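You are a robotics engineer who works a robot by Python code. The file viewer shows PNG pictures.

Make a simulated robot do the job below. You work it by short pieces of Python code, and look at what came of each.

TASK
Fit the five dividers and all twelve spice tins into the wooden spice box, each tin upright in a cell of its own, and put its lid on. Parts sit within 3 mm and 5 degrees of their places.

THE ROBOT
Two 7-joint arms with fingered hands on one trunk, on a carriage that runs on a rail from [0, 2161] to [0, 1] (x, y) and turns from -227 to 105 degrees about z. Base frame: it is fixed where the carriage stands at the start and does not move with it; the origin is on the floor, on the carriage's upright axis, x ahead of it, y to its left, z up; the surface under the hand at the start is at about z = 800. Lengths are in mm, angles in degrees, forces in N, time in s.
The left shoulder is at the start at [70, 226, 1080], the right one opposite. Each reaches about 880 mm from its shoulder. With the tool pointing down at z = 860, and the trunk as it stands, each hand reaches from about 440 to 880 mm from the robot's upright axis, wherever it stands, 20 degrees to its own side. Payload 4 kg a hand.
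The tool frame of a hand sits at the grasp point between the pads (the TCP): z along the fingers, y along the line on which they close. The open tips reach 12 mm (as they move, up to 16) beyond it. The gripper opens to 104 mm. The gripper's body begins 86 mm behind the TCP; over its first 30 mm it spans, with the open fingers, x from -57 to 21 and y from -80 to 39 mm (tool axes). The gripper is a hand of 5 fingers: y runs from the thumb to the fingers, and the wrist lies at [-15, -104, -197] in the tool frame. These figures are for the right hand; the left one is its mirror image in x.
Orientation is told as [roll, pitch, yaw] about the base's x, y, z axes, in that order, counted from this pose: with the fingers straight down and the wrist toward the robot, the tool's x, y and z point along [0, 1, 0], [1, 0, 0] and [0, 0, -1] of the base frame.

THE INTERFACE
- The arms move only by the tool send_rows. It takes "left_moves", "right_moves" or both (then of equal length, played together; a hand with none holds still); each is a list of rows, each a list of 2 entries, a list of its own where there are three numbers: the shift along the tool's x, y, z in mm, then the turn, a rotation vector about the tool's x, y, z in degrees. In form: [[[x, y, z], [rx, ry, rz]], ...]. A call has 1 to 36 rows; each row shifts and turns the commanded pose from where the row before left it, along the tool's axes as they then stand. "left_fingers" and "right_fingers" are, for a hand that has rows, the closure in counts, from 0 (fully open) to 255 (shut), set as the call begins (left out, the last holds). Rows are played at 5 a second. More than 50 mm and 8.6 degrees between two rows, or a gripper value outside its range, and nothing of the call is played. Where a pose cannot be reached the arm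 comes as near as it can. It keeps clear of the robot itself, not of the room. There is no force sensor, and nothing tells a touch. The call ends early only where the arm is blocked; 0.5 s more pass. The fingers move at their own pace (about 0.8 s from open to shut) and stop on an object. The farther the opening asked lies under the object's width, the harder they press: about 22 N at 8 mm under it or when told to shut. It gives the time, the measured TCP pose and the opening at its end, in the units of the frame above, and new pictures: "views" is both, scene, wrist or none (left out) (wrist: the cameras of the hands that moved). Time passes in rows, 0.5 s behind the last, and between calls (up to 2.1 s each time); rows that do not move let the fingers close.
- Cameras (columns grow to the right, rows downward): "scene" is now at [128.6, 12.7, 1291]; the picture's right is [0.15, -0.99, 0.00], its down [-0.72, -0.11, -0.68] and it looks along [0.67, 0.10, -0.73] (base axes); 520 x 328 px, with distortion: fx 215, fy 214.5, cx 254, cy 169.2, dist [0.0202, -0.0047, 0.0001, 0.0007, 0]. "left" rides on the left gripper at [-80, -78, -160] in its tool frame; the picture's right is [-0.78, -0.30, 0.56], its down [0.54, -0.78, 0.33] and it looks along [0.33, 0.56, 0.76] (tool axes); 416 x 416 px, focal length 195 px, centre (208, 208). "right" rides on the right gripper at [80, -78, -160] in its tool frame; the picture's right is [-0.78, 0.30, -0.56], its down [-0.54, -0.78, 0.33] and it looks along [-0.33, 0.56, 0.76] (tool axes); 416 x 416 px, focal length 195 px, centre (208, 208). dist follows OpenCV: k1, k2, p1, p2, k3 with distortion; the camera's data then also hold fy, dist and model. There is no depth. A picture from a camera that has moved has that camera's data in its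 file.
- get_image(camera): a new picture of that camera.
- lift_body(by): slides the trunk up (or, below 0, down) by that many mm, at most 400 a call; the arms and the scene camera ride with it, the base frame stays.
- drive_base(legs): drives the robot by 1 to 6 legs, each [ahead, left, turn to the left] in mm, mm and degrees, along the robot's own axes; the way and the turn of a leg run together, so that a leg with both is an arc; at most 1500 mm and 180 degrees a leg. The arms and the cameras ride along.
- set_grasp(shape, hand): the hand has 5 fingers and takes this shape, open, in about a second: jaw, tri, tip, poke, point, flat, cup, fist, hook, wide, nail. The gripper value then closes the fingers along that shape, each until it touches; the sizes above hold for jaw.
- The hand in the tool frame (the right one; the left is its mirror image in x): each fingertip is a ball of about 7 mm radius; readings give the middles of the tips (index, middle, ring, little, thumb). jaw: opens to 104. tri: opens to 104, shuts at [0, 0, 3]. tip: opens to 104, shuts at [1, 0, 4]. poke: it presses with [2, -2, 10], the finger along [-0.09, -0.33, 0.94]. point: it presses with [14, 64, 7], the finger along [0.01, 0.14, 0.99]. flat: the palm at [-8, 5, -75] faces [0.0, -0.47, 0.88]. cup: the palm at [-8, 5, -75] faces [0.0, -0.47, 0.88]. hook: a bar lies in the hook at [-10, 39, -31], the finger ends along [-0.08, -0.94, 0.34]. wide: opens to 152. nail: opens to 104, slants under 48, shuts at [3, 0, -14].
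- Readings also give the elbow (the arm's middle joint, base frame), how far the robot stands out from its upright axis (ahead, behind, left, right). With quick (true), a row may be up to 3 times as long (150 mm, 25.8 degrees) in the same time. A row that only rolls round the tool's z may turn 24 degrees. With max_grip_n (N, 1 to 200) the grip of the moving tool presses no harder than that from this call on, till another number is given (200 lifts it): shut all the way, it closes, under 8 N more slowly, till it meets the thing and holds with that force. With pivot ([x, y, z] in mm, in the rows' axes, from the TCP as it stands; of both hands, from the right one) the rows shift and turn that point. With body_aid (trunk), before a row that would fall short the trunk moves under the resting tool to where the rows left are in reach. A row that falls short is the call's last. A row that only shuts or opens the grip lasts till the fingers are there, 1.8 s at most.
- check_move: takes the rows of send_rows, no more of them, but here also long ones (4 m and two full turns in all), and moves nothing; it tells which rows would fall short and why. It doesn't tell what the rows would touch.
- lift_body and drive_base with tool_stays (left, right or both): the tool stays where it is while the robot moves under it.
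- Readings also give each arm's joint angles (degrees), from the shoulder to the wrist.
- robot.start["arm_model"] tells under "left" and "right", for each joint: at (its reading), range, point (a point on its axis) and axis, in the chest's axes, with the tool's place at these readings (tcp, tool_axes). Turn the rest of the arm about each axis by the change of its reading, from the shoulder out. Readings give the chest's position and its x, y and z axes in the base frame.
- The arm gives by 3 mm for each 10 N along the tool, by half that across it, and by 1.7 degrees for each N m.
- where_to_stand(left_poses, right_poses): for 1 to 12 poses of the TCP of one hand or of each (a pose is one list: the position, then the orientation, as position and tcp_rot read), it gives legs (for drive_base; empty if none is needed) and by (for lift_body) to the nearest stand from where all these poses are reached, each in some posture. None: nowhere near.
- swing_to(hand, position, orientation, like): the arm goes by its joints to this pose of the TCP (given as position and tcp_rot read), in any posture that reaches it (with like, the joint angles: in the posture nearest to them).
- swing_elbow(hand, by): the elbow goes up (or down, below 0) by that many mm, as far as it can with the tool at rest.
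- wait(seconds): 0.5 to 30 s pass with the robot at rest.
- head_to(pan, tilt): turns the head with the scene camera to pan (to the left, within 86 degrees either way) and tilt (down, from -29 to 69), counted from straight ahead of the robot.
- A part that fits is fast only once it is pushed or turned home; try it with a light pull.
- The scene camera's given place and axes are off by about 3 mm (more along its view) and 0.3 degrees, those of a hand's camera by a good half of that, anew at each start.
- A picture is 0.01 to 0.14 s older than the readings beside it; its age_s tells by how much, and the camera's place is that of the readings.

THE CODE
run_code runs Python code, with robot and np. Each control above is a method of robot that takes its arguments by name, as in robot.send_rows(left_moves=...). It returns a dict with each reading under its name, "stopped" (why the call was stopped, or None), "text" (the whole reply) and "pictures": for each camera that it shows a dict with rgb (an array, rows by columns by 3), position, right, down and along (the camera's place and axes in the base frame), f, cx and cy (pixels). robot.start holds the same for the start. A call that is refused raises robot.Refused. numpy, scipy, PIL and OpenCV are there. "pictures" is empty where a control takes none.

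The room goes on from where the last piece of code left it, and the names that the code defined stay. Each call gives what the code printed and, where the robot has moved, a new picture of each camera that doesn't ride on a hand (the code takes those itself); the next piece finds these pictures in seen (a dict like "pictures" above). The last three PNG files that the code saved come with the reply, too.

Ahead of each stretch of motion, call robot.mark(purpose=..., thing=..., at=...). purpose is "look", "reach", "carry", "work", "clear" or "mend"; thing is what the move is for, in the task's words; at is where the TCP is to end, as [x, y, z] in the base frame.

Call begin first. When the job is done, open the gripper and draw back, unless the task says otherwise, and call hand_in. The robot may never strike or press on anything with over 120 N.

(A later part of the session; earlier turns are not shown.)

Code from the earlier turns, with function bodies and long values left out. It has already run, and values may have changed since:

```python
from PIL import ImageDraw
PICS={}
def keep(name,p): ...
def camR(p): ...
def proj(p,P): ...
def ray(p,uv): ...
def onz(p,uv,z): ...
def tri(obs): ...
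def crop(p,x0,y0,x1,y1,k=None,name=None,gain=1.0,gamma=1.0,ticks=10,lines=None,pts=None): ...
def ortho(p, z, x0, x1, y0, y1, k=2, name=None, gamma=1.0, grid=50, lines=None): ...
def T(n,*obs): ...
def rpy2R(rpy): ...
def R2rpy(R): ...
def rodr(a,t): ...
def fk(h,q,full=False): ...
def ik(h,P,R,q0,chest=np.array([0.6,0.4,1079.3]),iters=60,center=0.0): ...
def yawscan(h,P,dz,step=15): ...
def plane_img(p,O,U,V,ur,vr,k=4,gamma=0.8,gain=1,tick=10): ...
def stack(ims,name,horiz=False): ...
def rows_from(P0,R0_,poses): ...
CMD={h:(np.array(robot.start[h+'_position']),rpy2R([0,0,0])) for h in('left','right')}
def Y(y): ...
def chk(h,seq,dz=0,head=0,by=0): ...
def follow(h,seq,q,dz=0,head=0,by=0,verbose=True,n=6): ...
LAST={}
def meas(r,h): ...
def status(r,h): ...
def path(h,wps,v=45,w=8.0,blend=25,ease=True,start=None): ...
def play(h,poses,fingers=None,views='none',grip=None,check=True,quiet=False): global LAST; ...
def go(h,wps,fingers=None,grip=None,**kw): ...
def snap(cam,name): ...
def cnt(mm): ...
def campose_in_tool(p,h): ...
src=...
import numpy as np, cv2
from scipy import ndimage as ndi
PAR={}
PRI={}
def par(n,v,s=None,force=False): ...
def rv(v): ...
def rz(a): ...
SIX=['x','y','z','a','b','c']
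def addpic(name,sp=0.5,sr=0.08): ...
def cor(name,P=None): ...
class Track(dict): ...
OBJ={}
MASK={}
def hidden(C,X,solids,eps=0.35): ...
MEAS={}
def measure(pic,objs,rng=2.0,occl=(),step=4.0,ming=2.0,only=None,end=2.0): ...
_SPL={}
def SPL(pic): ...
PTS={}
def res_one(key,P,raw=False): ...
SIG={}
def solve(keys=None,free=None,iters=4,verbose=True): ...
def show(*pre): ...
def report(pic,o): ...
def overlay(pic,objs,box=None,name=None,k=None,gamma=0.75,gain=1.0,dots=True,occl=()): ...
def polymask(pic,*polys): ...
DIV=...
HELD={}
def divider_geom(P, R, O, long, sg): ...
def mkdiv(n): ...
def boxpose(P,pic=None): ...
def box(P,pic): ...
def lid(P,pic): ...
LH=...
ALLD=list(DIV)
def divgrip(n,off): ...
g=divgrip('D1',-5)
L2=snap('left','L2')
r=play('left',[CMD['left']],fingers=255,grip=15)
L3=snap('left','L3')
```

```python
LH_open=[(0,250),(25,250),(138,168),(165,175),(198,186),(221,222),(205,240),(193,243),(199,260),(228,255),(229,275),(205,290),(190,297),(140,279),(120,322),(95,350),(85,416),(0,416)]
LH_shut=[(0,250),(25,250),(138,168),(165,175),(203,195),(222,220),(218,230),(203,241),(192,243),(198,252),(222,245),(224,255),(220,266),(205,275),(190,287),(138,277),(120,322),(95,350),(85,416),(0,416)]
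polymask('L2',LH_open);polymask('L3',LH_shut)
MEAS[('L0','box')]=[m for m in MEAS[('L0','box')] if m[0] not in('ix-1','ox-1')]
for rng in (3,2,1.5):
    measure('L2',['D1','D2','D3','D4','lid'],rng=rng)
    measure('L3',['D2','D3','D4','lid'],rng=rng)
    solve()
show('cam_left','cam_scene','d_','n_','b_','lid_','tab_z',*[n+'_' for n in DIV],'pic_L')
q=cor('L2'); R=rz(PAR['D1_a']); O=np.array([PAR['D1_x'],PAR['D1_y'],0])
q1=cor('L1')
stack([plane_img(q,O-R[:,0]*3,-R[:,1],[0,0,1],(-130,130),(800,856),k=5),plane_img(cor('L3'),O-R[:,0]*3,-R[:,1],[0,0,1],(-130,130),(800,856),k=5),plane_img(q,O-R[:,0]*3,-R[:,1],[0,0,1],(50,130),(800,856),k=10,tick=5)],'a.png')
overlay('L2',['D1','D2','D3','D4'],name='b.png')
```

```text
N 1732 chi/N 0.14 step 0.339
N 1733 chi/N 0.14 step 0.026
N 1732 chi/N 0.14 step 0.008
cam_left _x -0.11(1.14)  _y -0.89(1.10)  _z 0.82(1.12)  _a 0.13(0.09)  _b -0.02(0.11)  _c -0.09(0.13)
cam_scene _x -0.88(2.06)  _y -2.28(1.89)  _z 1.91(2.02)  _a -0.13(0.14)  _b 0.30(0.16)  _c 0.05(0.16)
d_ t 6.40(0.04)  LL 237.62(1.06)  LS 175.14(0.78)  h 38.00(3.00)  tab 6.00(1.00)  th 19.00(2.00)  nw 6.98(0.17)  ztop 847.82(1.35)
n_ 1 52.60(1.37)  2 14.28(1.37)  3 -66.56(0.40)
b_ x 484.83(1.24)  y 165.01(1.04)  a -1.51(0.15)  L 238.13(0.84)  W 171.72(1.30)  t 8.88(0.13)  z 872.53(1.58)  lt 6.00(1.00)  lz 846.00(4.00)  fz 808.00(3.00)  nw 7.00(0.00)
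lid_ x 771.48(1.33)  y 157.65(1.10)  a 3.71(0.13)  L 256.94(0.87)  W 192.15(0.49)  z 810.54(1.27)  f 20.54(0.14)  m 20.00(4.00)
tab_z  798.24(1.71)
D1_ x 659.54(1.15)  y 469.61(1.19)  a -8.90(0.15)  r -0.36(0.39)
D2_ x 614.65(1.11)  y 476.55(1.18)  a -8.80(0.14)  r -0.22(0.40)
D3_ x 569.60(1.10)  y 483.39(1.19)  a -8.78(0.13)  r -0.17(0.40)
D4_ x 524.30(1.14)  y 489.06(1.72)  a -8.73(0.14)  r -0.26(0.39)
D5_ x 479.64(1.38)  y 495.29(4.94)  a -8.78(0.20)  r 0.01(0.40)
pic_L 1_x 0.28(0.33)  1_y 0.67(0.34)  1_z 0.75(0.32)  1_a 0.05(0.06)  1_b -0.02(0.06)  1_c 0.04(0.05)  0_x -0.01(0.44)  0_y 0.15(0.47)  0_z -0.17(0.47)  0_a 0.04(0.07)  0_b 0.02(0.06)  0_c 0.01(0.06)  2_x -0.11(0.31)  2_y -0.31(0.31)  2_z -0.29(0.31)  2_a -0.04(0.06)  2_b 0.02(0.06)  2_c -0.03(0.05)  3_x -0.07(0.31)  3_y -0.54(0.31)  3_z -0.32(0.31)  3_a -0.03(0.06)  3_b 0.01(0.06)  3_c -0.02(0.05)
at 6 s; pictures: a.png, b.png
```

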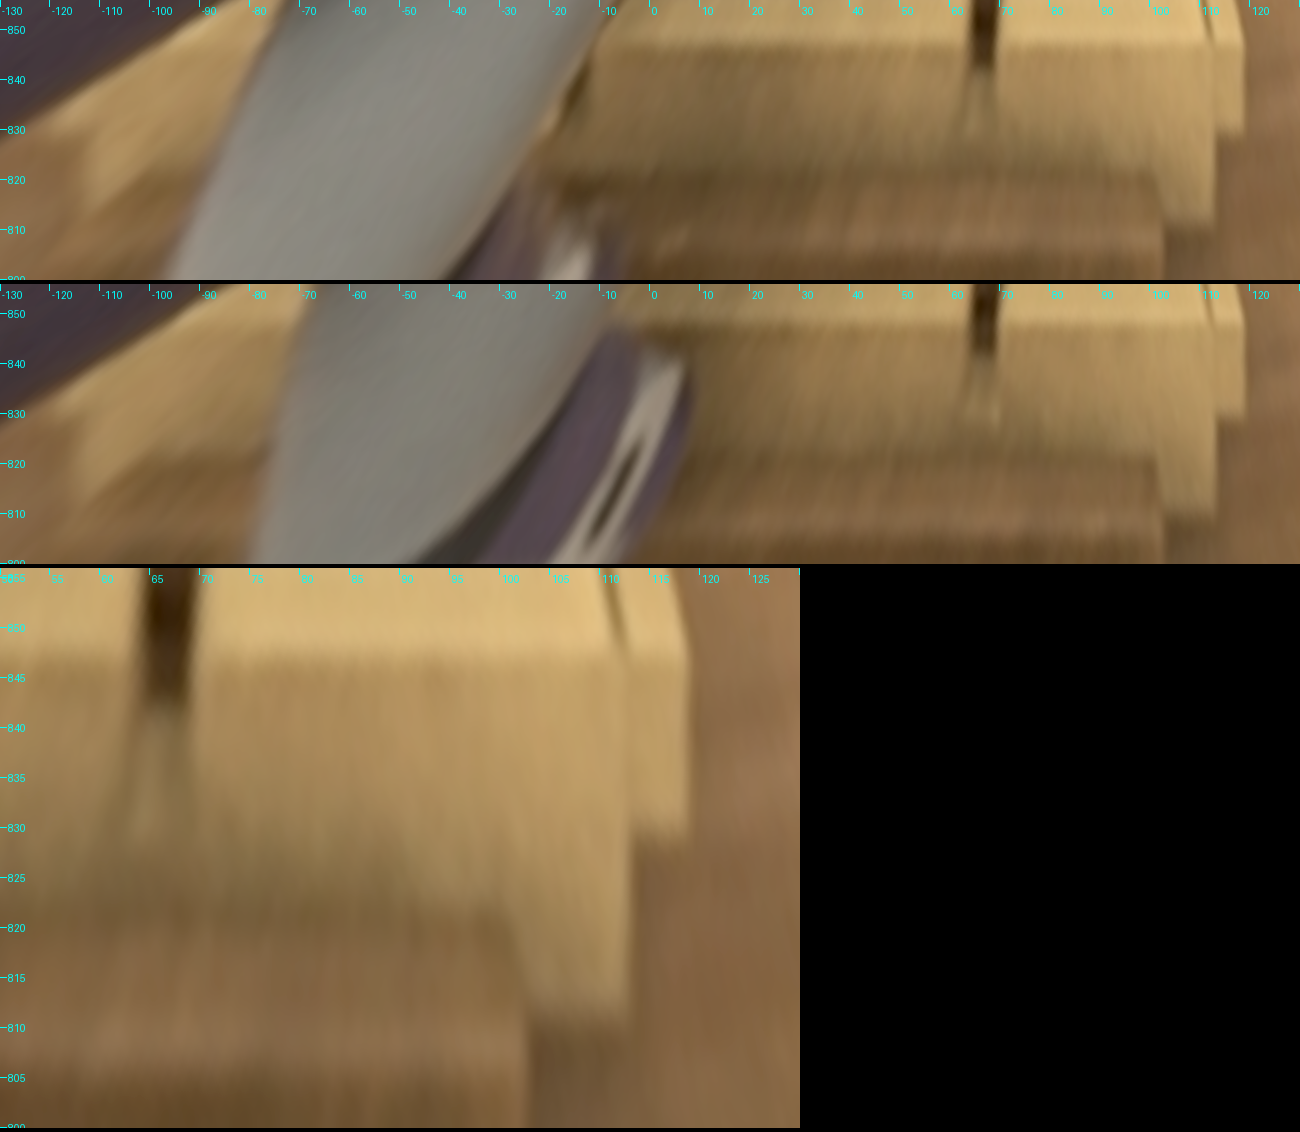

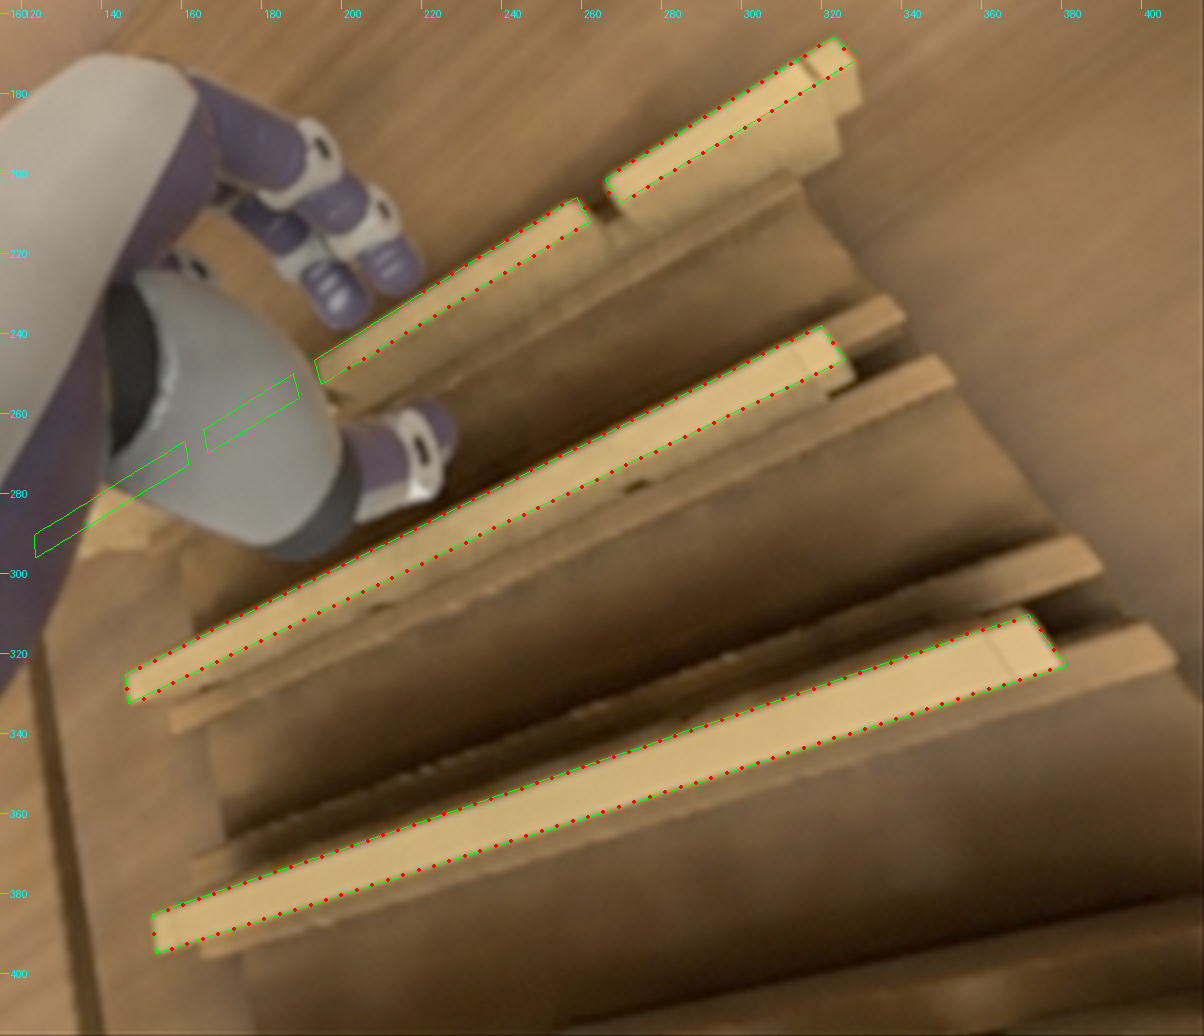

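```python
robot.mark(purpose='carry',thing='first long divider',at=[523.,160.,838.])
P=CMD['left'][0]
r=go('left',[(P[0],P[1],865,-9.0),(P[0],P[1],900,-9.0),(590,310,925,-5)],v=[14,30,45])
print(r['left_fingertips'])
L4=snap('left','L4');S4=snap('scene','S4')
r=go('left',[(523,160,918,-1.5)])
L5=snap('left','L5');S5=snap('scene','S5')
crop(L4,100,80,416,416,k=3,name='a.png',gamma=0.7,ticks=20);crop(L5,100,80,416,416,k=3,name='b.png',gamma=0.7,ticks=20)
```

```text
t 8.4 stopped None | left pos [589.2 308.4 923. ] rot [0.2, -0.1, -4.9] open 1.7 | meas-cmd [-0.8 -1.6 -2. ] [ 0.19 -0.12  0.1 ] | q [ 57.  55. -39. 106.  58. -85.  30.]
[[-10.0, 4.8, 4.1], [8.9, 6.3, 4.3], [25.3, -5.2, -65.0], [37.4, -6.3, -71.8], [-0.9, -10.3, 2.2]]
t 9.9 stopped None | left pos [522.8 159.6 918.4] rot [0.0, 0.1, -1.3] open 1.1 | meas-cmd [-0.2 -0.4  0.4] [0.  0.1 0.2] | q [  60.   40.  -47.  122.   46. -103.   56.]
at 10 s; pictures: scene, a.png, b.png
```

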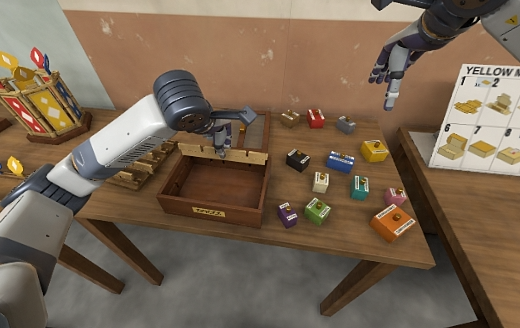

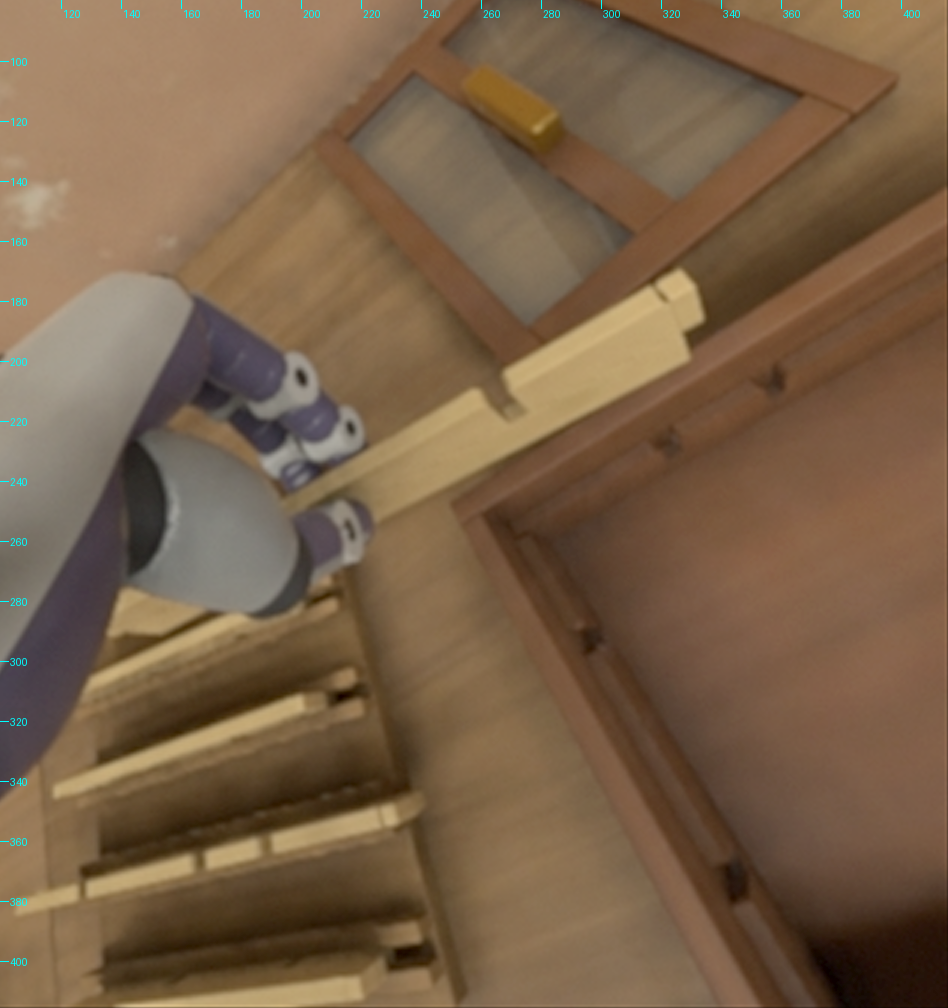

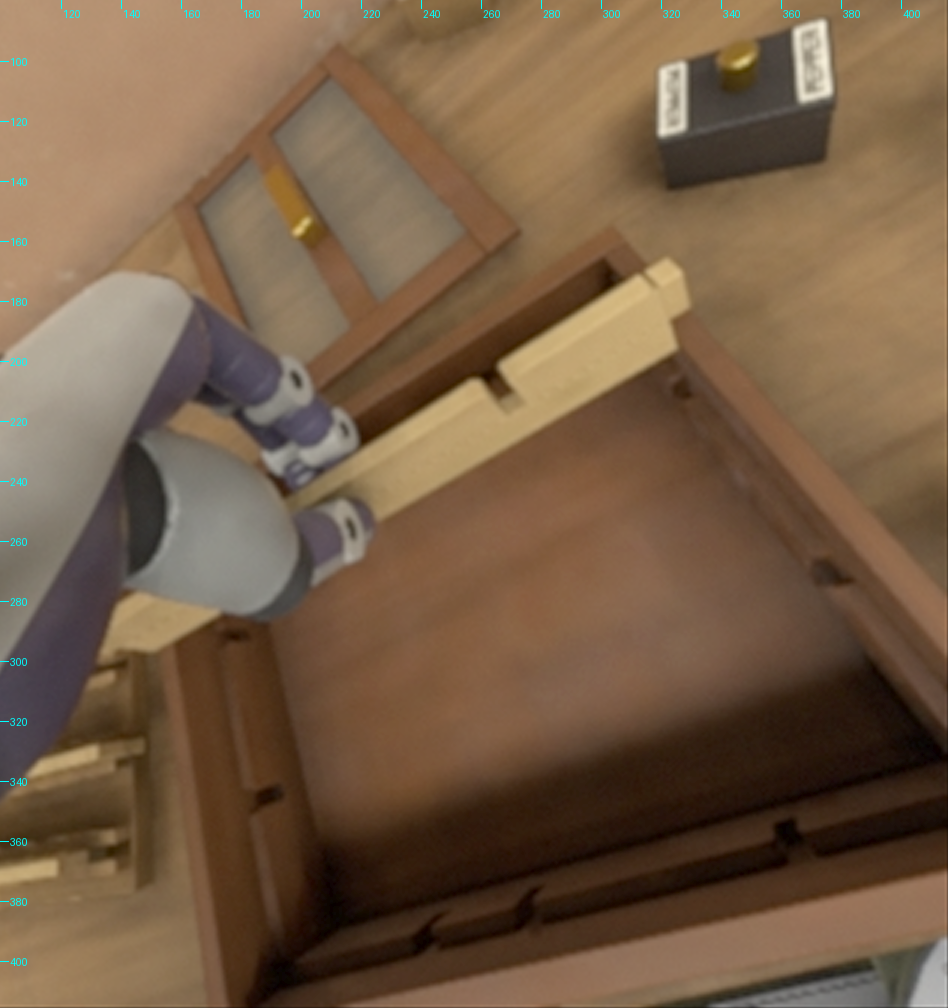

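```python
print(LAST['left_fingertips'])
stack([stack([crop(p,170,160,340,290,k=4,gamma=0.8,ticks=20) for p in (L3,L4)],None,True),stack([crop(p,170,160,340,290,k=4,gamma=0.8,ticks=20) for p in (L5,snap('left','L5b'))],None,True)],'a.png')
stack([stack([crop(L4,300,180,380,245,k=8,gamma=0.7,gain=1.6),crop(L4,275,270,365,395,k=6,gamma=0.7,gain=1.6)],None,True)],'b.png')
stack([stack([crop(L5,160,275,215,360,k=7,gamma=0.7,gain=1.6),crop(L5,310,190,400,290,k=6,gamma=0.7,gain=1.6)],None,True),crop(L5,200,335,400,410,k=6,gamma=0.6,gain=2)],'c.png')
```

```text
[[-8.2, 5.6, 3.8], [8.1, 4.5, 3.4], [25.3, -5.2, -65.0], [37.4, -6.3, -71.8], [-0.9, -10.3, 2.2]]
at 10 s; pictures: a.png, b.png, c.png
```

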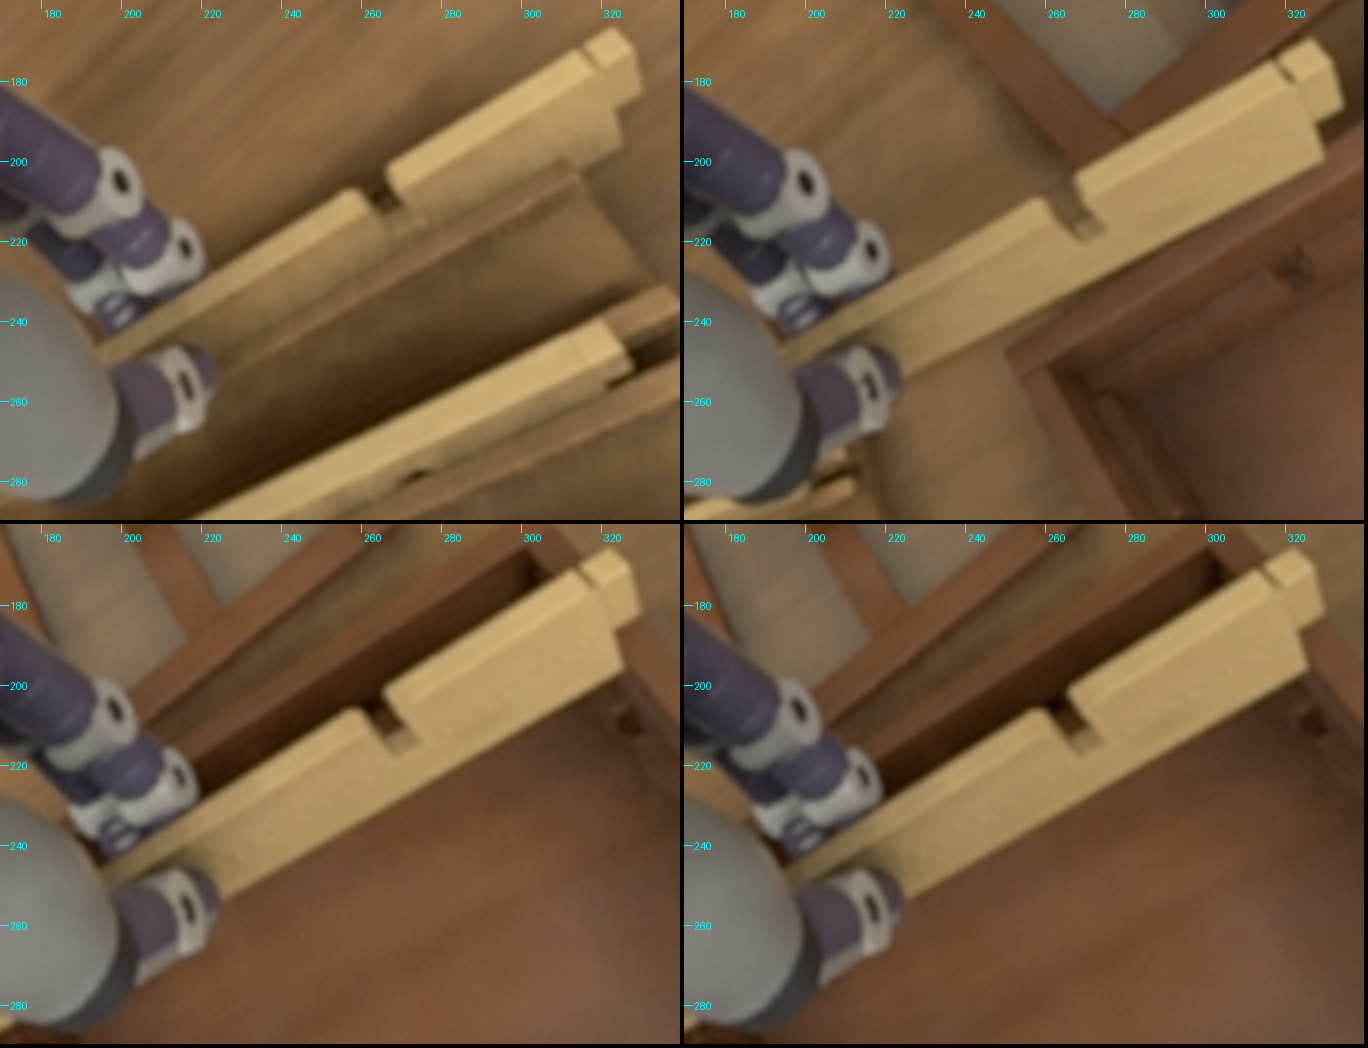

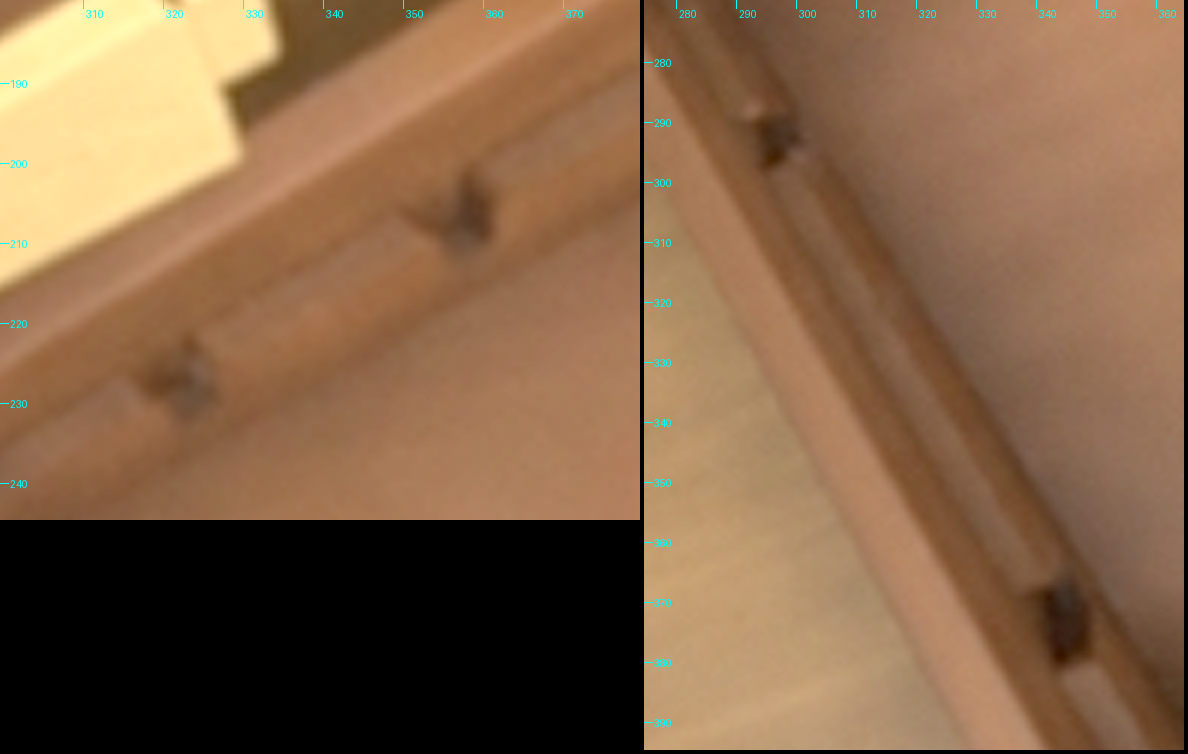

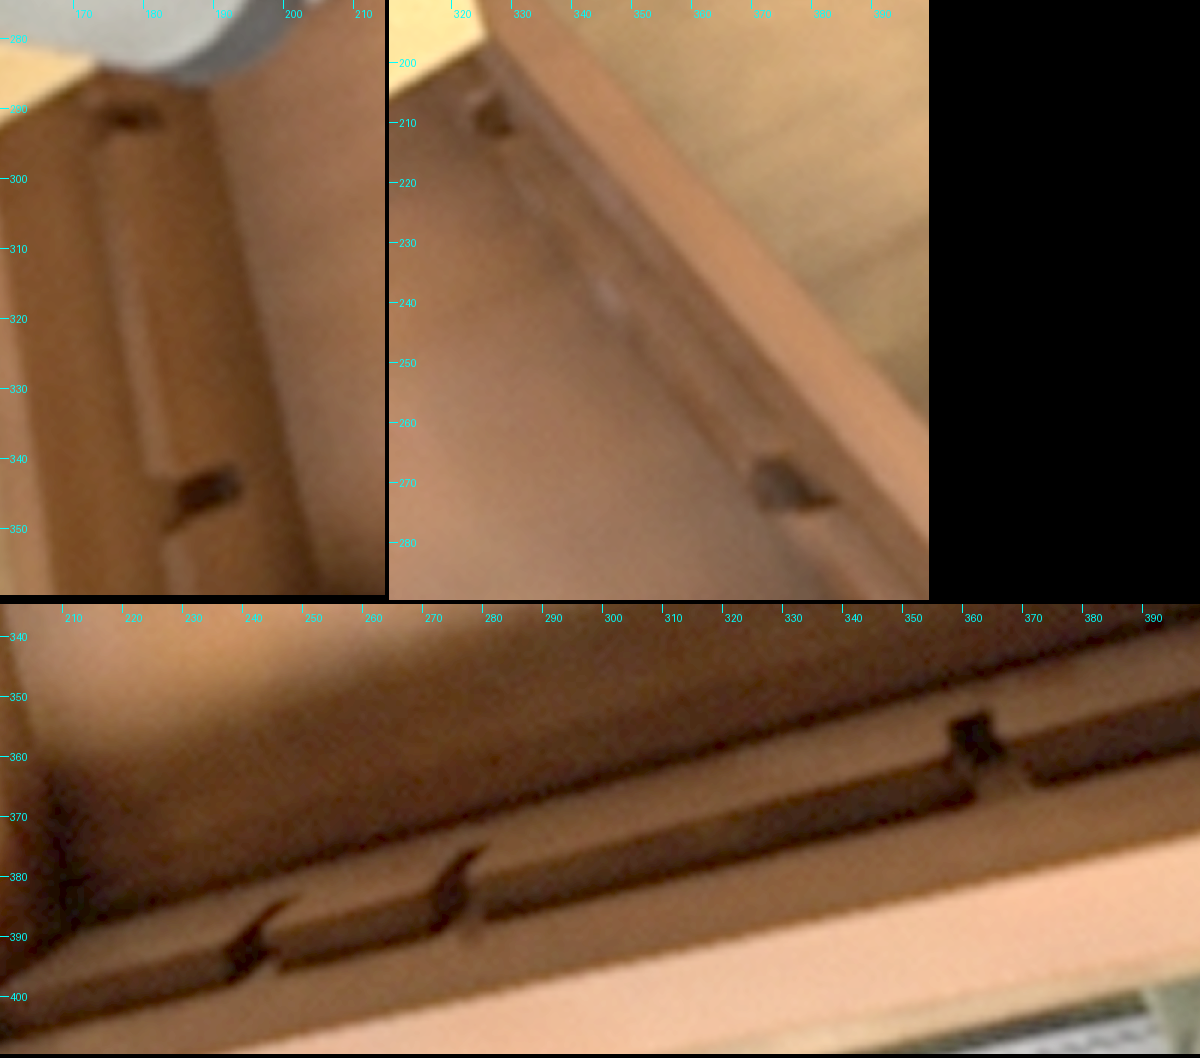

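```python
src=r'''
def divider_geom(P,R,O,long,sg):
    t=P['d_t']/2; L=(P['d_LL'] if long else P['d_LS'])/2; h=P['d_h']; th=P['d_th']; tb=P['d_tab']; nw=P['d_nw']/2
    w=lambda x,y,z:O+R@np.array([x,y,z]); ex,ey,ez=R.T; E={};S=[]
    ns=sorted(sg*P[k] for k in('n_1','n_2','n_3')) if long else []
    bs=[-L]+[v for n in ns for v in(n-nw,n+nw)]+[L]
    for i in range(0,len(bs),2):
        a,b=bs[i],bs[i+1]
        for s in(1,-1): E['top%d%+d'%(i//2,s)]=(w(s*t,a,0),w(s*t,b,0),dict(bright=-s*ex,clear=[-2*s*t*ex],minpx=2.8))
        E['ea%d'%(i//2)]=(w(-t,a,0),w(t,a,0),dict(bright=ey,clear=[4*ey,-6*ey],minpx=2.0)); E['eb%d'%(i//2)]=(w(-t,b,0),w(t,b,0),dict(bright=-ey,clear=[-4*ey,6*ey],minpx=2.0))
        S.append((R,w(0,(a+b)/2,-th/2),[t,(b-a)/2,th/2]))
    ms=[] if long else sorted(-sg*P[k] for k in('m_1','m_2'))
    cs=[-L+tb]+[v for n in ms for v in(n-nw,n+nw)]+[L-tb]
    for i in range(0,len(cs),2):
        a,b=cs[i],cs[i+1]
        S.append((R,w(0,(a+b)/2,-(h+th)/2+0.5),[t,(b-a)/2,(h-th)/2+0.5]))
        if FULL[0]:
            for s in(1,-1):
                E['bot%d%+d'%(i//2,s)]=(w(s*t,a,-h),w(s*t,b,-h),dict(bright=ez,clear=[h*ez],minpx=4))
                E['va%d%+d'%(i//2,s)]=(w(s*t,a,-h),w(s*t,a,-th),dict(bright=ey,sil=(s*ex,-ey)));E['vb%d%+d'%(i//2,s)]=(w(s*t,b,-h),w(s*t,b,-th),dict(bright=-ey,sil=(s*ex,ey)))
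    if FULL[0]:
        for s in(1,-1):
            for e in(1,-1):
                E['tv%+d%+d'%(e,s)]=(w(s*t,e*L,-th),w(s*t,e*L,0),dict(bright=-e*ey,sil=(s*ex,e*ey)))
                E['tb%+d%+d'%(e,s)]=(w(s*t,e*L,-th),w(s*t,e*(L-tb),-th),dict(bright=ez,clear=[th*ez],minpx=3))
        C=FULL[1]
        for k in list(E):
            if 'sil' in E[k][2]:
                n1,n2=E[k][2]['sil']; d=C-E[k][0]
                if (d@n1)*(d@n2)>0: E[k][2]['clear']=[np.zeros(3)]
            if k.startswith('top') and C is not None and 'scene'==FULL[2]:
                s=int(k[-2:]); E[k][2].pop('clear'); E[k][2]['s']=2
                if (C-O)@ex*s>0: E[k][2]['clear']=[np.zeros(3)]
            if k[0]=='e' and 'scene'==FULL[2]: E[k][2]['clear']=[np.zeros(3)]
    return E,S
FULL=[False,None,None]
def mkdiv(n):
    def f(P,pic):
        FULL[:]=[(pic,n) in HELD,PICS[pic]['position'],PICS[pic]['cam']]
        if (pic,n) in HELD: R,O=HELD[(pic,n)](P,pic)
        else: R=rz(P[n+'_a'])@rv([0,P[n+'_r'],0]); O=np.array([P[n+'_x'],P[n+'_y'],P['d_ztop']])
        return divider_geom(P,R,O,DIV[n][4],DIV[n][3])
    return f
for n in DIV: OBJ[n]=mkdiv(n)
HS={}
def hold(state,obj,pics,R0_,O0,sp=(1.5,2,1.5),sr=(1.5,2.5,2)):
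    for k,s in zip(SIX,list(sp)+list(sr)): par('h%s_%s'%(state,k),0,s,force=True)
    def f(P,pic=None):
        g=np.array([P['h%s_%s'%(state,k)] for k in SIX]); return R0_@rv(g[3:]),O0+R0_@g[:3]
    HS[state]=f
    for p in pics: HELD[(p,obj)]=f
    return f
def liner(P,pic):
    R,O=boxpose(P,pic); w=lambda x,y,z:O+R@np.array([x,y,z]); ex,ey,ez=R.T
    a,b,lt,lz,fz,nw,cw=P['b_W']/2,P['b_L']/2,P['b_lt'],P['b_lz'],P['b_fz'],P['b_nw']/2,P['b_cw']/2;E={};S=[]
    for s in(1,-1):
        for ax,ns,half,oth in(('x',sorted(P[k] for k in('n_1','n_2','n_3')),b,a),('y',[P['m_1'],P['m_2']],a,b)):
            W=(lambda u,v,z:w(s*u,v,z)) if ax=='x' else (lambda u,v,z:w(v,s*u,z))
            eu=s*(ex if ax=='x' else ey); ev=ey if ax=='x' else ex
            bs=[-half+lt]+[v for n in ns for v in(n-cw,n+cw)]+[half-lt]
            for i in range(0,len(bs),2):
                E['li%s%+d_%d'%(ax,s,i//2)]=(W(oth-lt,bs[i]+2,lz),W(oth-lt,bs[i+1]-2,lz),dict(clear=[lt*eu,-36*ez],minpx=3,s=1.5))
                E['lw%s%+d_%d'%(ax,s,i//2)]=(W(oth,bs[i]+2,lz),W(oth,bs[i+1]-2,lz),dict(clear=[-lt*eu,24*ez],minpx=3,s=1.5))
                c=W(oth-lt/2,(bs[i]+bs[i+1])/2,(lz+fz)/2); hh=[lt/2,(bs[i+1]-bs[i])/2,(lz-fz)/2]
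                S.append((R,c,hh if ax=='x' else [hh[1],hh[0],hh[2]]))
            E['lf%s%+d'%(ax,s)]=(W(oth-lt,-half+lt+5,fz),W(oth-lt,half-lt-5,fz),dict(clear=[36*ez],minpx=4,s=2))
    return E,S
OBJ['liner']=liner
'''
exec(src)
par('b_cw',9,1)
def toolpose(pic,h='left'):
    return meas(PICS[pic]['read'],h)
# divider in tool frame at the grasp
Pt,Rt=toolpose('L3'); Rd=rz(PAR['D1_a']); Od=np.array([PAR['D1_x'],PAR['D1_y'],PAR['d_ztop']])
G=(Rt.T@Rd,Rt.T@(Od-Pt)); print(G)
for st,pics in(('4',['L4','S4']),('5',['L5','S5'])):
    Pt,Rt=toolpose(pics[0]); hold(st,'D1',pics,Rt@G[0],Pt+Rt@G[1]); polymask(pics[0],LH_shut)
PAR['b_W']=175;PAR['b_x']=484
overlay('L4',['D1','box','liner'],name='a.png',gain=1.2);overlay('L5',['D1','box','liner'],name='b.png',gain=1.2)
stack([overlay('S4',['D1','box'],box=(100,90,280,235),k=4),overlay('S5',['D1','box'],box=(140,90,300,235),k=4)],'c.png',True)
```

```text
(array([[ 6.01006247e-05,  9.99998475e-01, -1.74532571e-03],
       [ 9.99998475e-01, -5.70544536e-05,  1.74532837e-03],
       [ 1.74522613e-03, -1.74542794e-03, -9.99996954e-01]]), array([ 4.02141638,  1.14939142, -9.92205396]))
at 10 s; pictures: a.png, b.png, c.png
```

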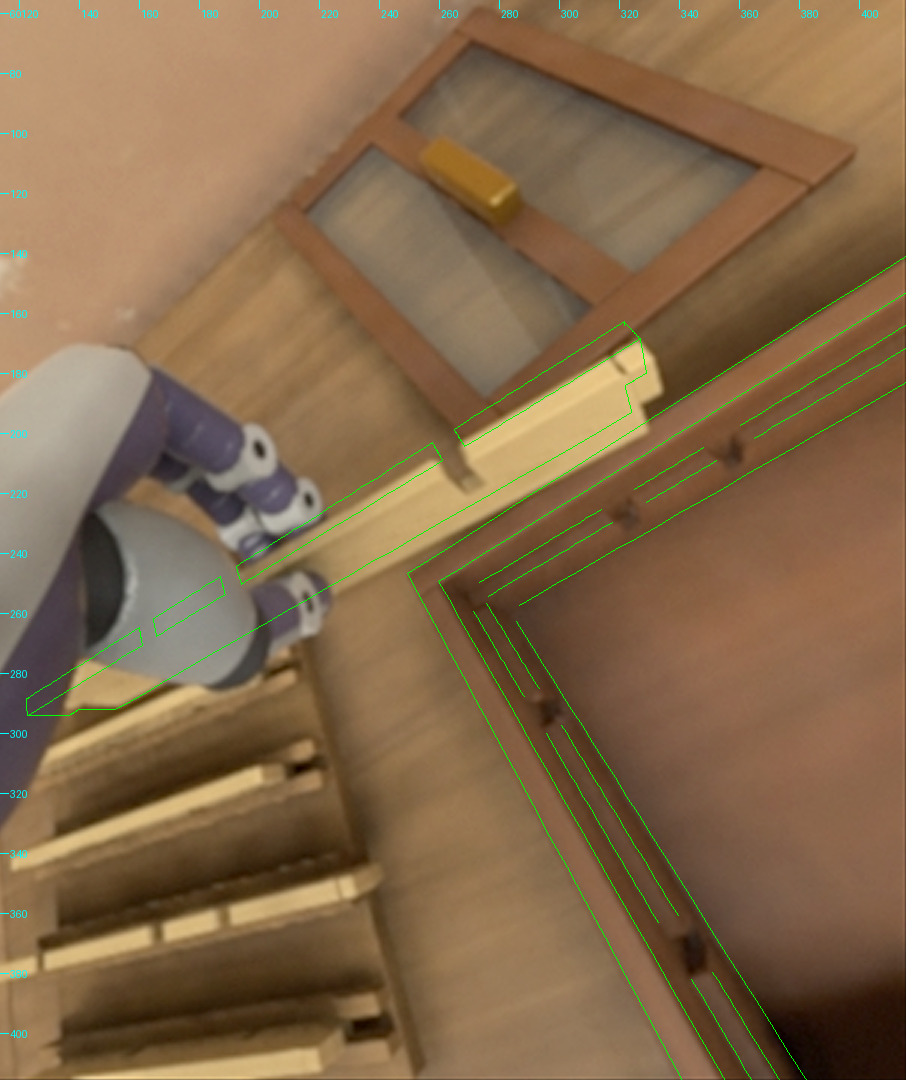

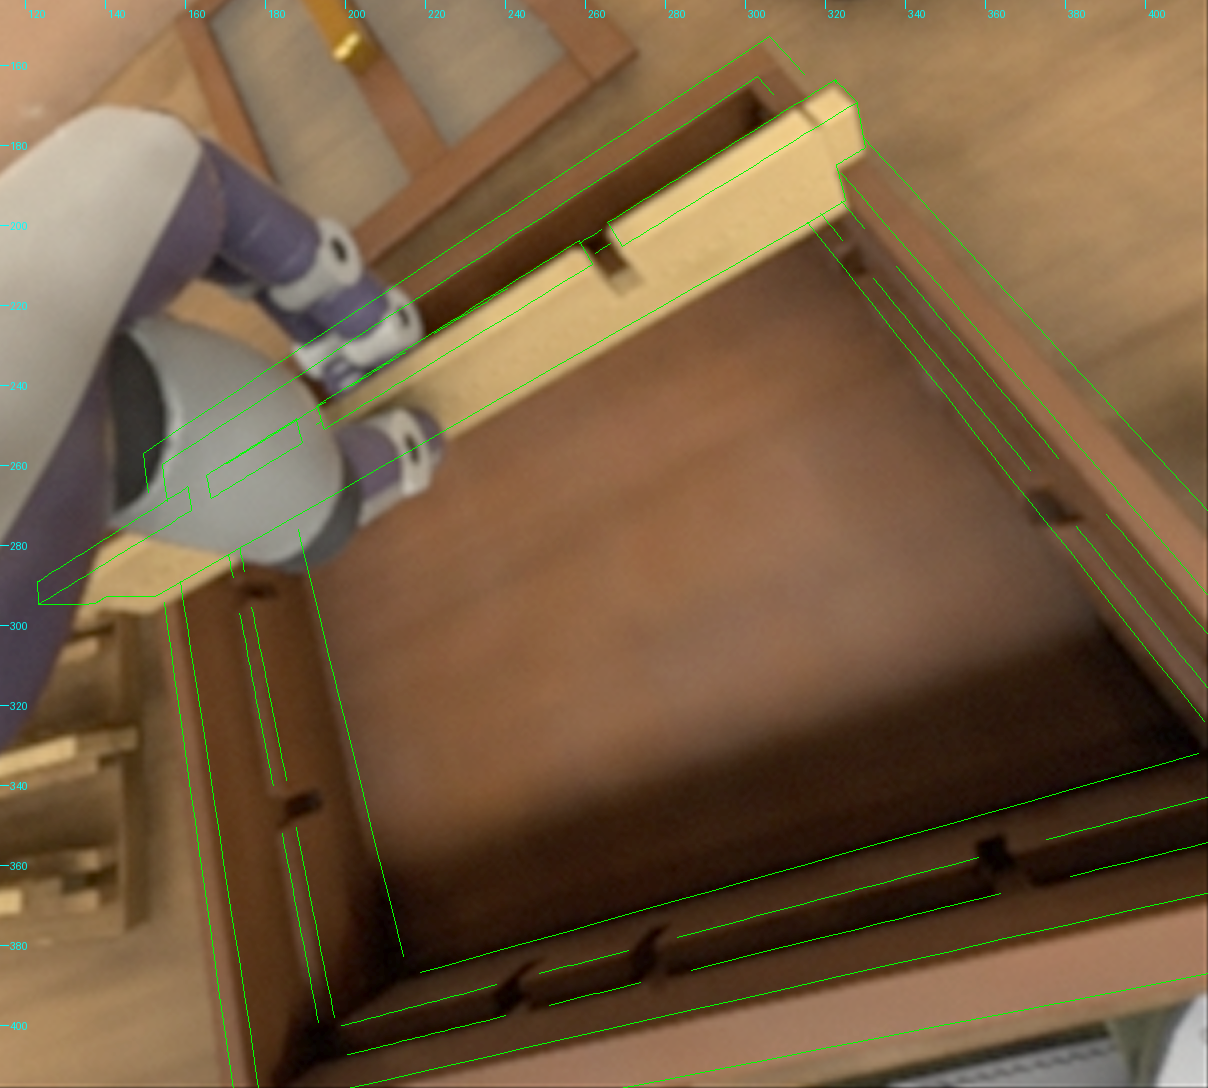

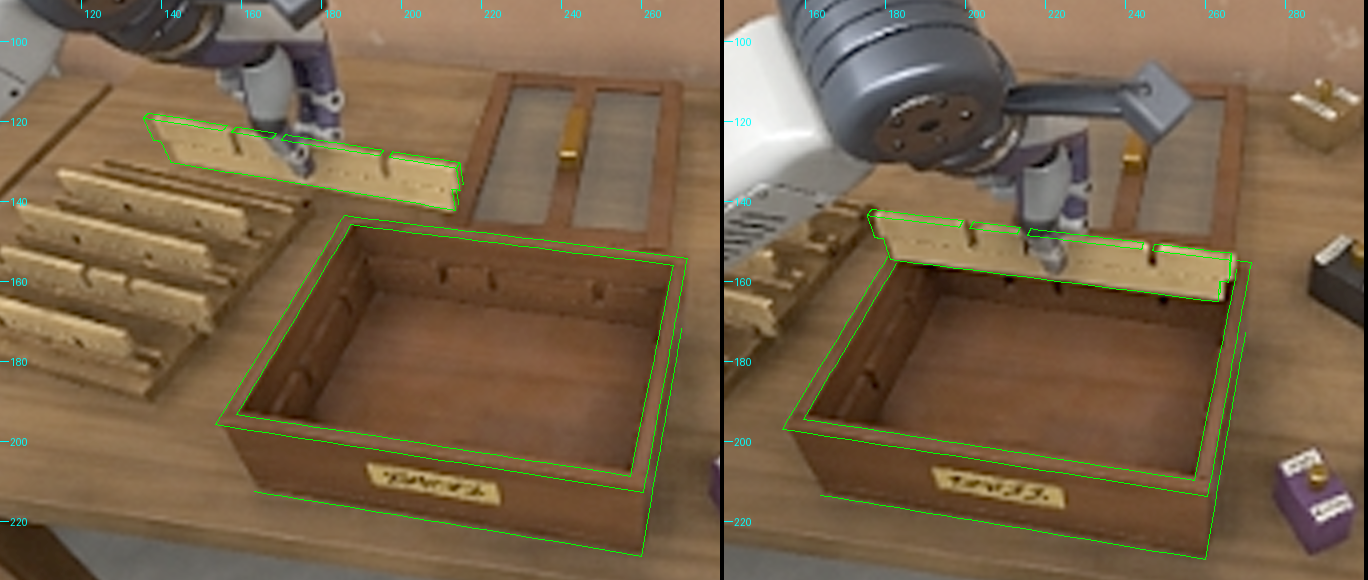

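```python
PAR['h4_x']=-2.5;PAR['h4_c']=-2;PAR['h5_x']=-2;PAR['b_z']=871
polymask('S5',[(0,200),(150,90),(160,80),(262,100),(262,128),(232,128),(232,150),(226,159),(215,157),(210,138),(180,138),(150,160),(60,250),(0,300)])
polymask('S4',[(0,200),(0,60),(190,60),(188,128),(180,136),(168,134),(152,112),(120,100),(100,125)])
def refit(spec,rngs=(3,2,1.5),free=None,keys=None):
    for rng in rngs:
        for pic,objs in spec.items():
            sc=PICS[pic]['cam']=='scene'
            occ=[o for o in objs if o[0]=='~']; ob=[o for o in objs if o[0]!='~']
            measure(pic,ob,rng=min(rng,1.5) if sc else rng,occl=[o[1:] for o in occ])
        solve(keys=keys,free=free,iters=3)
refit({'L4':['D1','box','lid','D3','D4','D5'],'L5':['D1','box','lid'],'S4':['D1','box'],'S5':['D1','box']},rngs=(4,3,2))
refit({'L0':['box'],'L4':['D1','box','liner','lid','D3','D4','D5'],'L5':['D1','box','liner','lid'],'S4':['D1','box'],'S5':['D1','box']},rngs=(2,1.5,1.3))
show('cam_left','cam_scene','d_','n_','m_','b_','lid_','tab_z',*[n+'_' for n in DIV],'h4','h5','pic_L')
overlay('L4',['D1','box','liner'],name='a.png',gain=1.2);overlay('L5',['D1','box','liner'],name='b.png',gain=1.2)
```

```text
N 2981 chi/N 0.19 step 0.821
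N 2969 chi/N 0.15 step 0.051
N 2970 chi/N 0.15 step 0.011
N 3459 chi/N 0.15 step 0.024
N 3452 chi/N 0.15 step 0.005
N 3442 chi/N 0.15 step 0.019
cam_left _x 0.60(0.82)  _y -1.91(0.78)  _z 1.78(0.77)  _a 0.12(0.07)  _b -0.03(0.07)  _c -0.26(0.08)
cam_scene _x -3.08(1.30)  _y -1.57(1.11)  _z 1.32(1.15)  _a -0.09(0.09)  _b 0.24(0.10)  _c -0.08(0.09)
d_ t 6.40(0.03)  LL 235.13(0.53)  LS 173.53(0.43)  h 36.35(0.53)  tab 5.84(0.14)  th 18.16(0.33)  nw 7.01(0.12)  ztop 848.76(0.79)
n_ 1 53.64(0.35)  2 15.62(0.34)  3 -66.24(0.25)
m_ 1 -28.00(2.00)  2 39.00(2.00)
b_ x 483.94(0.74)  y 165.79(0.80)  a -1.68(0.09)  L 237.44(0.40)  W 174.61(0.31)  t 8.60(0.06)  z 873.91(0.79)  lt 6.05(0.07)  lz 845.75(0.83)  fz 809.69(1.00)  nw 7.00(1.00)  cw 9.00(1.00)
lid_ x 770.31(0.87)  y 157.99(0.83)  a 3.56(0.10)  L 254.40(0.55)  W 191.32(0.33)  z 810.76(0.86)  f 20.41(0.12)  m 20.00(4.00)
tab_z  799.49(0.96)
D1_ x 659.63(0.81)  y 468.09(0.90)  a -9.10(0.11)  r -0.27(0.39)
D2_ x 615.21(0.80)  y 475.14(0.90)  a -8.97(0.10)  r -0.16(0.40)
D3_ x 570.62(0.81)  y 482.06(0.91)  a -8.93(0.09)  r -0.28(0.40)
D4_ x 526.01(0.82)  y 489.19(0.94)  a -8.95(0.09)  r -0.26(0.39)
D5_ x 481.40(0.84)  y 496.73(0.98)  a -8.97(0.14)  r 0.00(0.40)
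h4 _x -1.45(0.74)  _y -0.10(0.83)  _z 0.10(0.79)  _a -1.55(0.19)  _b 2.19(0.43)  _c -2.89(0.12)
h5 _x -1.05(0.74)  _y -2.41(0.81)  _z 0.61(0.78)  _a 0.55(0.20)  _b 2.74(0.48)  _c 0.60(0.14)
pic_L 1_x 0.14(0.31)  1_y 0.77(0.31)  1_z 0.27(0.26)  1_a 0.03(0.05)  1_b -0.02(0.06)  1_c 0.02(0.04)  0_x 0.35(0.40)  0_y 0.49(0.41)  0_z -0.16(0.39)  0_a 0.11(0.06)  0_b 0.02(0.06)  0_c 0.02(0.04)  2_x -0.21(0.28)  2_y -0.19(0.29)  2_z -0.13(0.27)  2_a -0.03(0.05)  2_b 0.02(0.06)  2_c -0.03(0.04)  3_x -0.18(0.29)  3_y -0.41(0.29)  3_z -0.17(0.27)  3_a -0.02(0.05)  3_b 0.02(0.06)  3_c -0.03(0.04)  4_x 0.26(0.29)  4_y 0.16(0.33)  4_z -0.54(0.26)  4_a 0.05(0.05)  4_b -0.05(0.05)  4_c 0.01(0.04)  5_x -0.12(0.38)  5_y -0.88(0.39)  5_z 0.60(0.33)  5_a -0.12(0.06)  5_b 0.05(0.05)  5_c -0.01(0.05)
at 10 s; pictures: a.png, b.png
```

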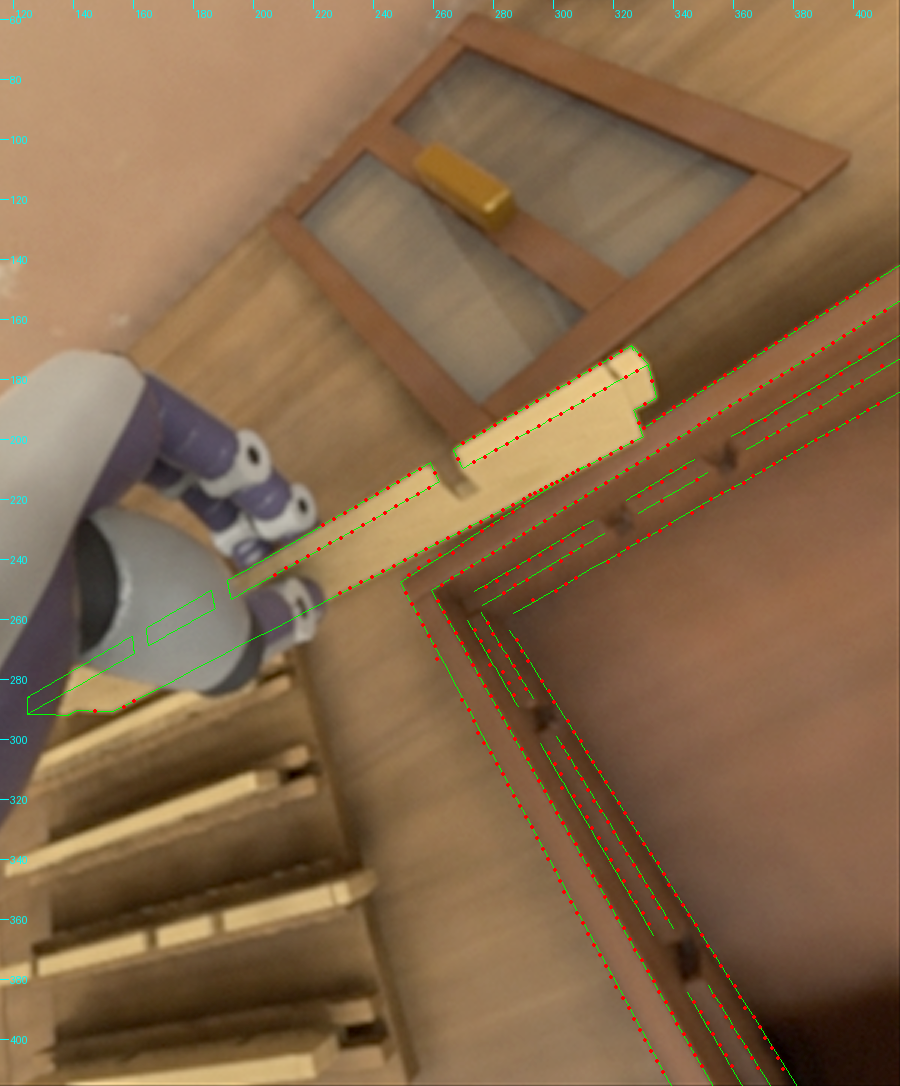

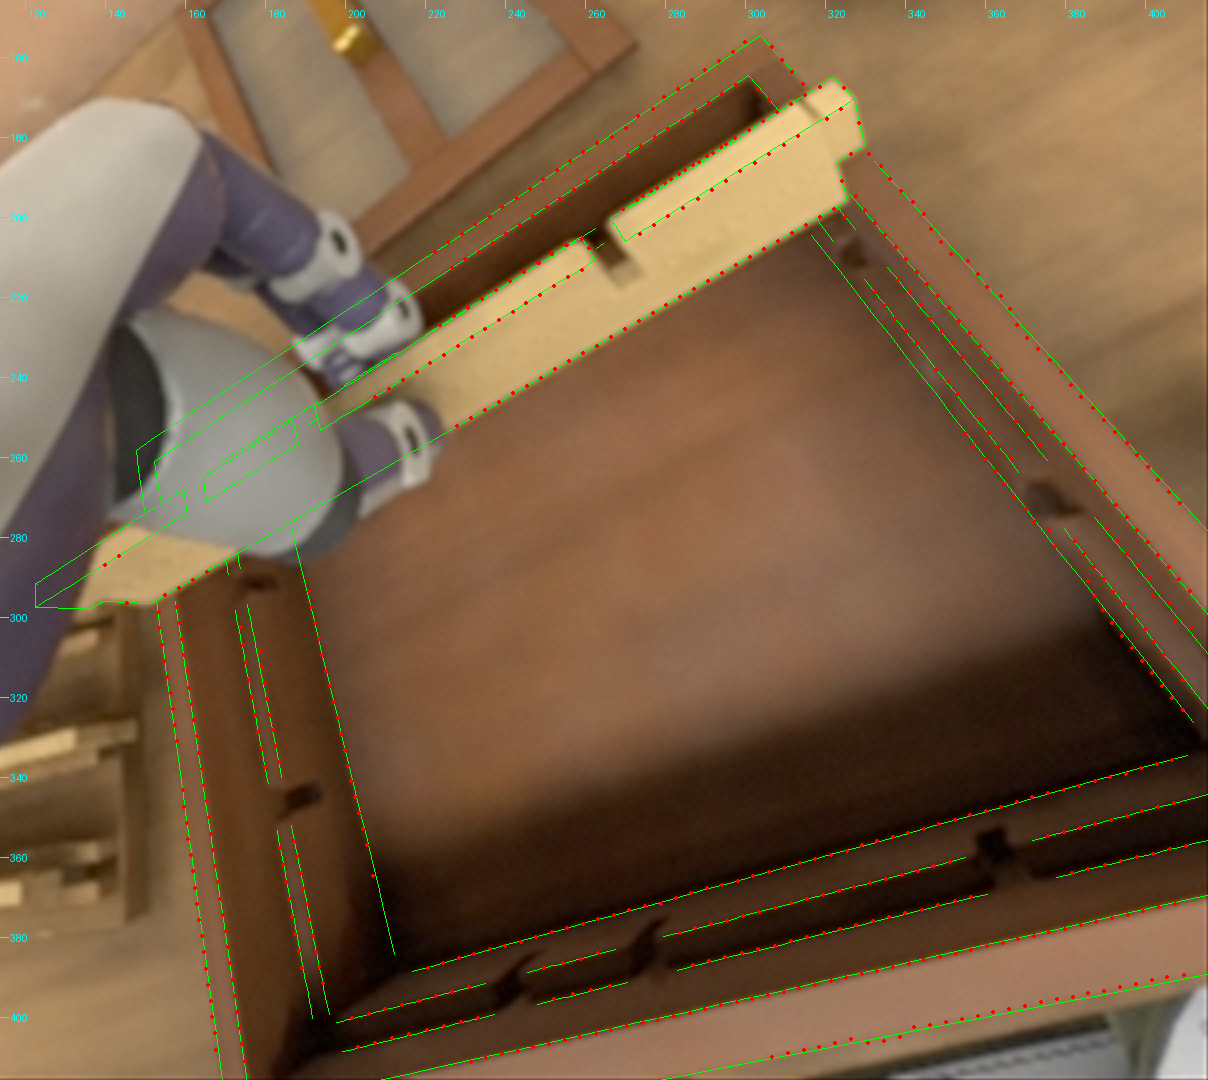

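```python
R,O=boxpose(PAR); ex,ey,ez=R.T; a,b,lt=PAR['b_W']/2,PAR['b_L']/2,PAR['b_lt']
q4,q5=cor('L4'),cor('L5')
kw=dict(gamma=0.7,gain=1.8,tick=5)
stack([plane_img(q5,O+ey*(b-lt),ex,ez,(-50,60),(815,856),k=10,**kw),
plane_img(cor('S5'),O+ey*(b-lt),ex,ez,(-50,60),(815,856),k=10,**kw),
plane_img(q5,O-ex*(a-lt),ey,ez,(-80,70),(815,856),k=8,gamma=0.6,gain=2.5,tick=5)],'a.png')
Z=ez*PAR['b_lz']
stack([plane_img(q4,O+Z,ex,ey,(-50,60),(104,124),k=10,**kw),plane_img(q5,O+Z,ex,ey,(-50,60),(104,124),k=10,**kw),plane_img(q5,O+Z,ex,ey,(-50,60),(-124,-104),k=10,**kw),
plane_img(q4,O+Z,ey,ex,(-80,70),(72,92),k=8,**kw),plane_img(q5,O+Z,ey,ex,(-80,70),(-92,-72),k=8,gamma=0.6,gain=2.5,tick=5)],'b.png')
```

```text
at 10 s; pictures: a.png, b.png
```

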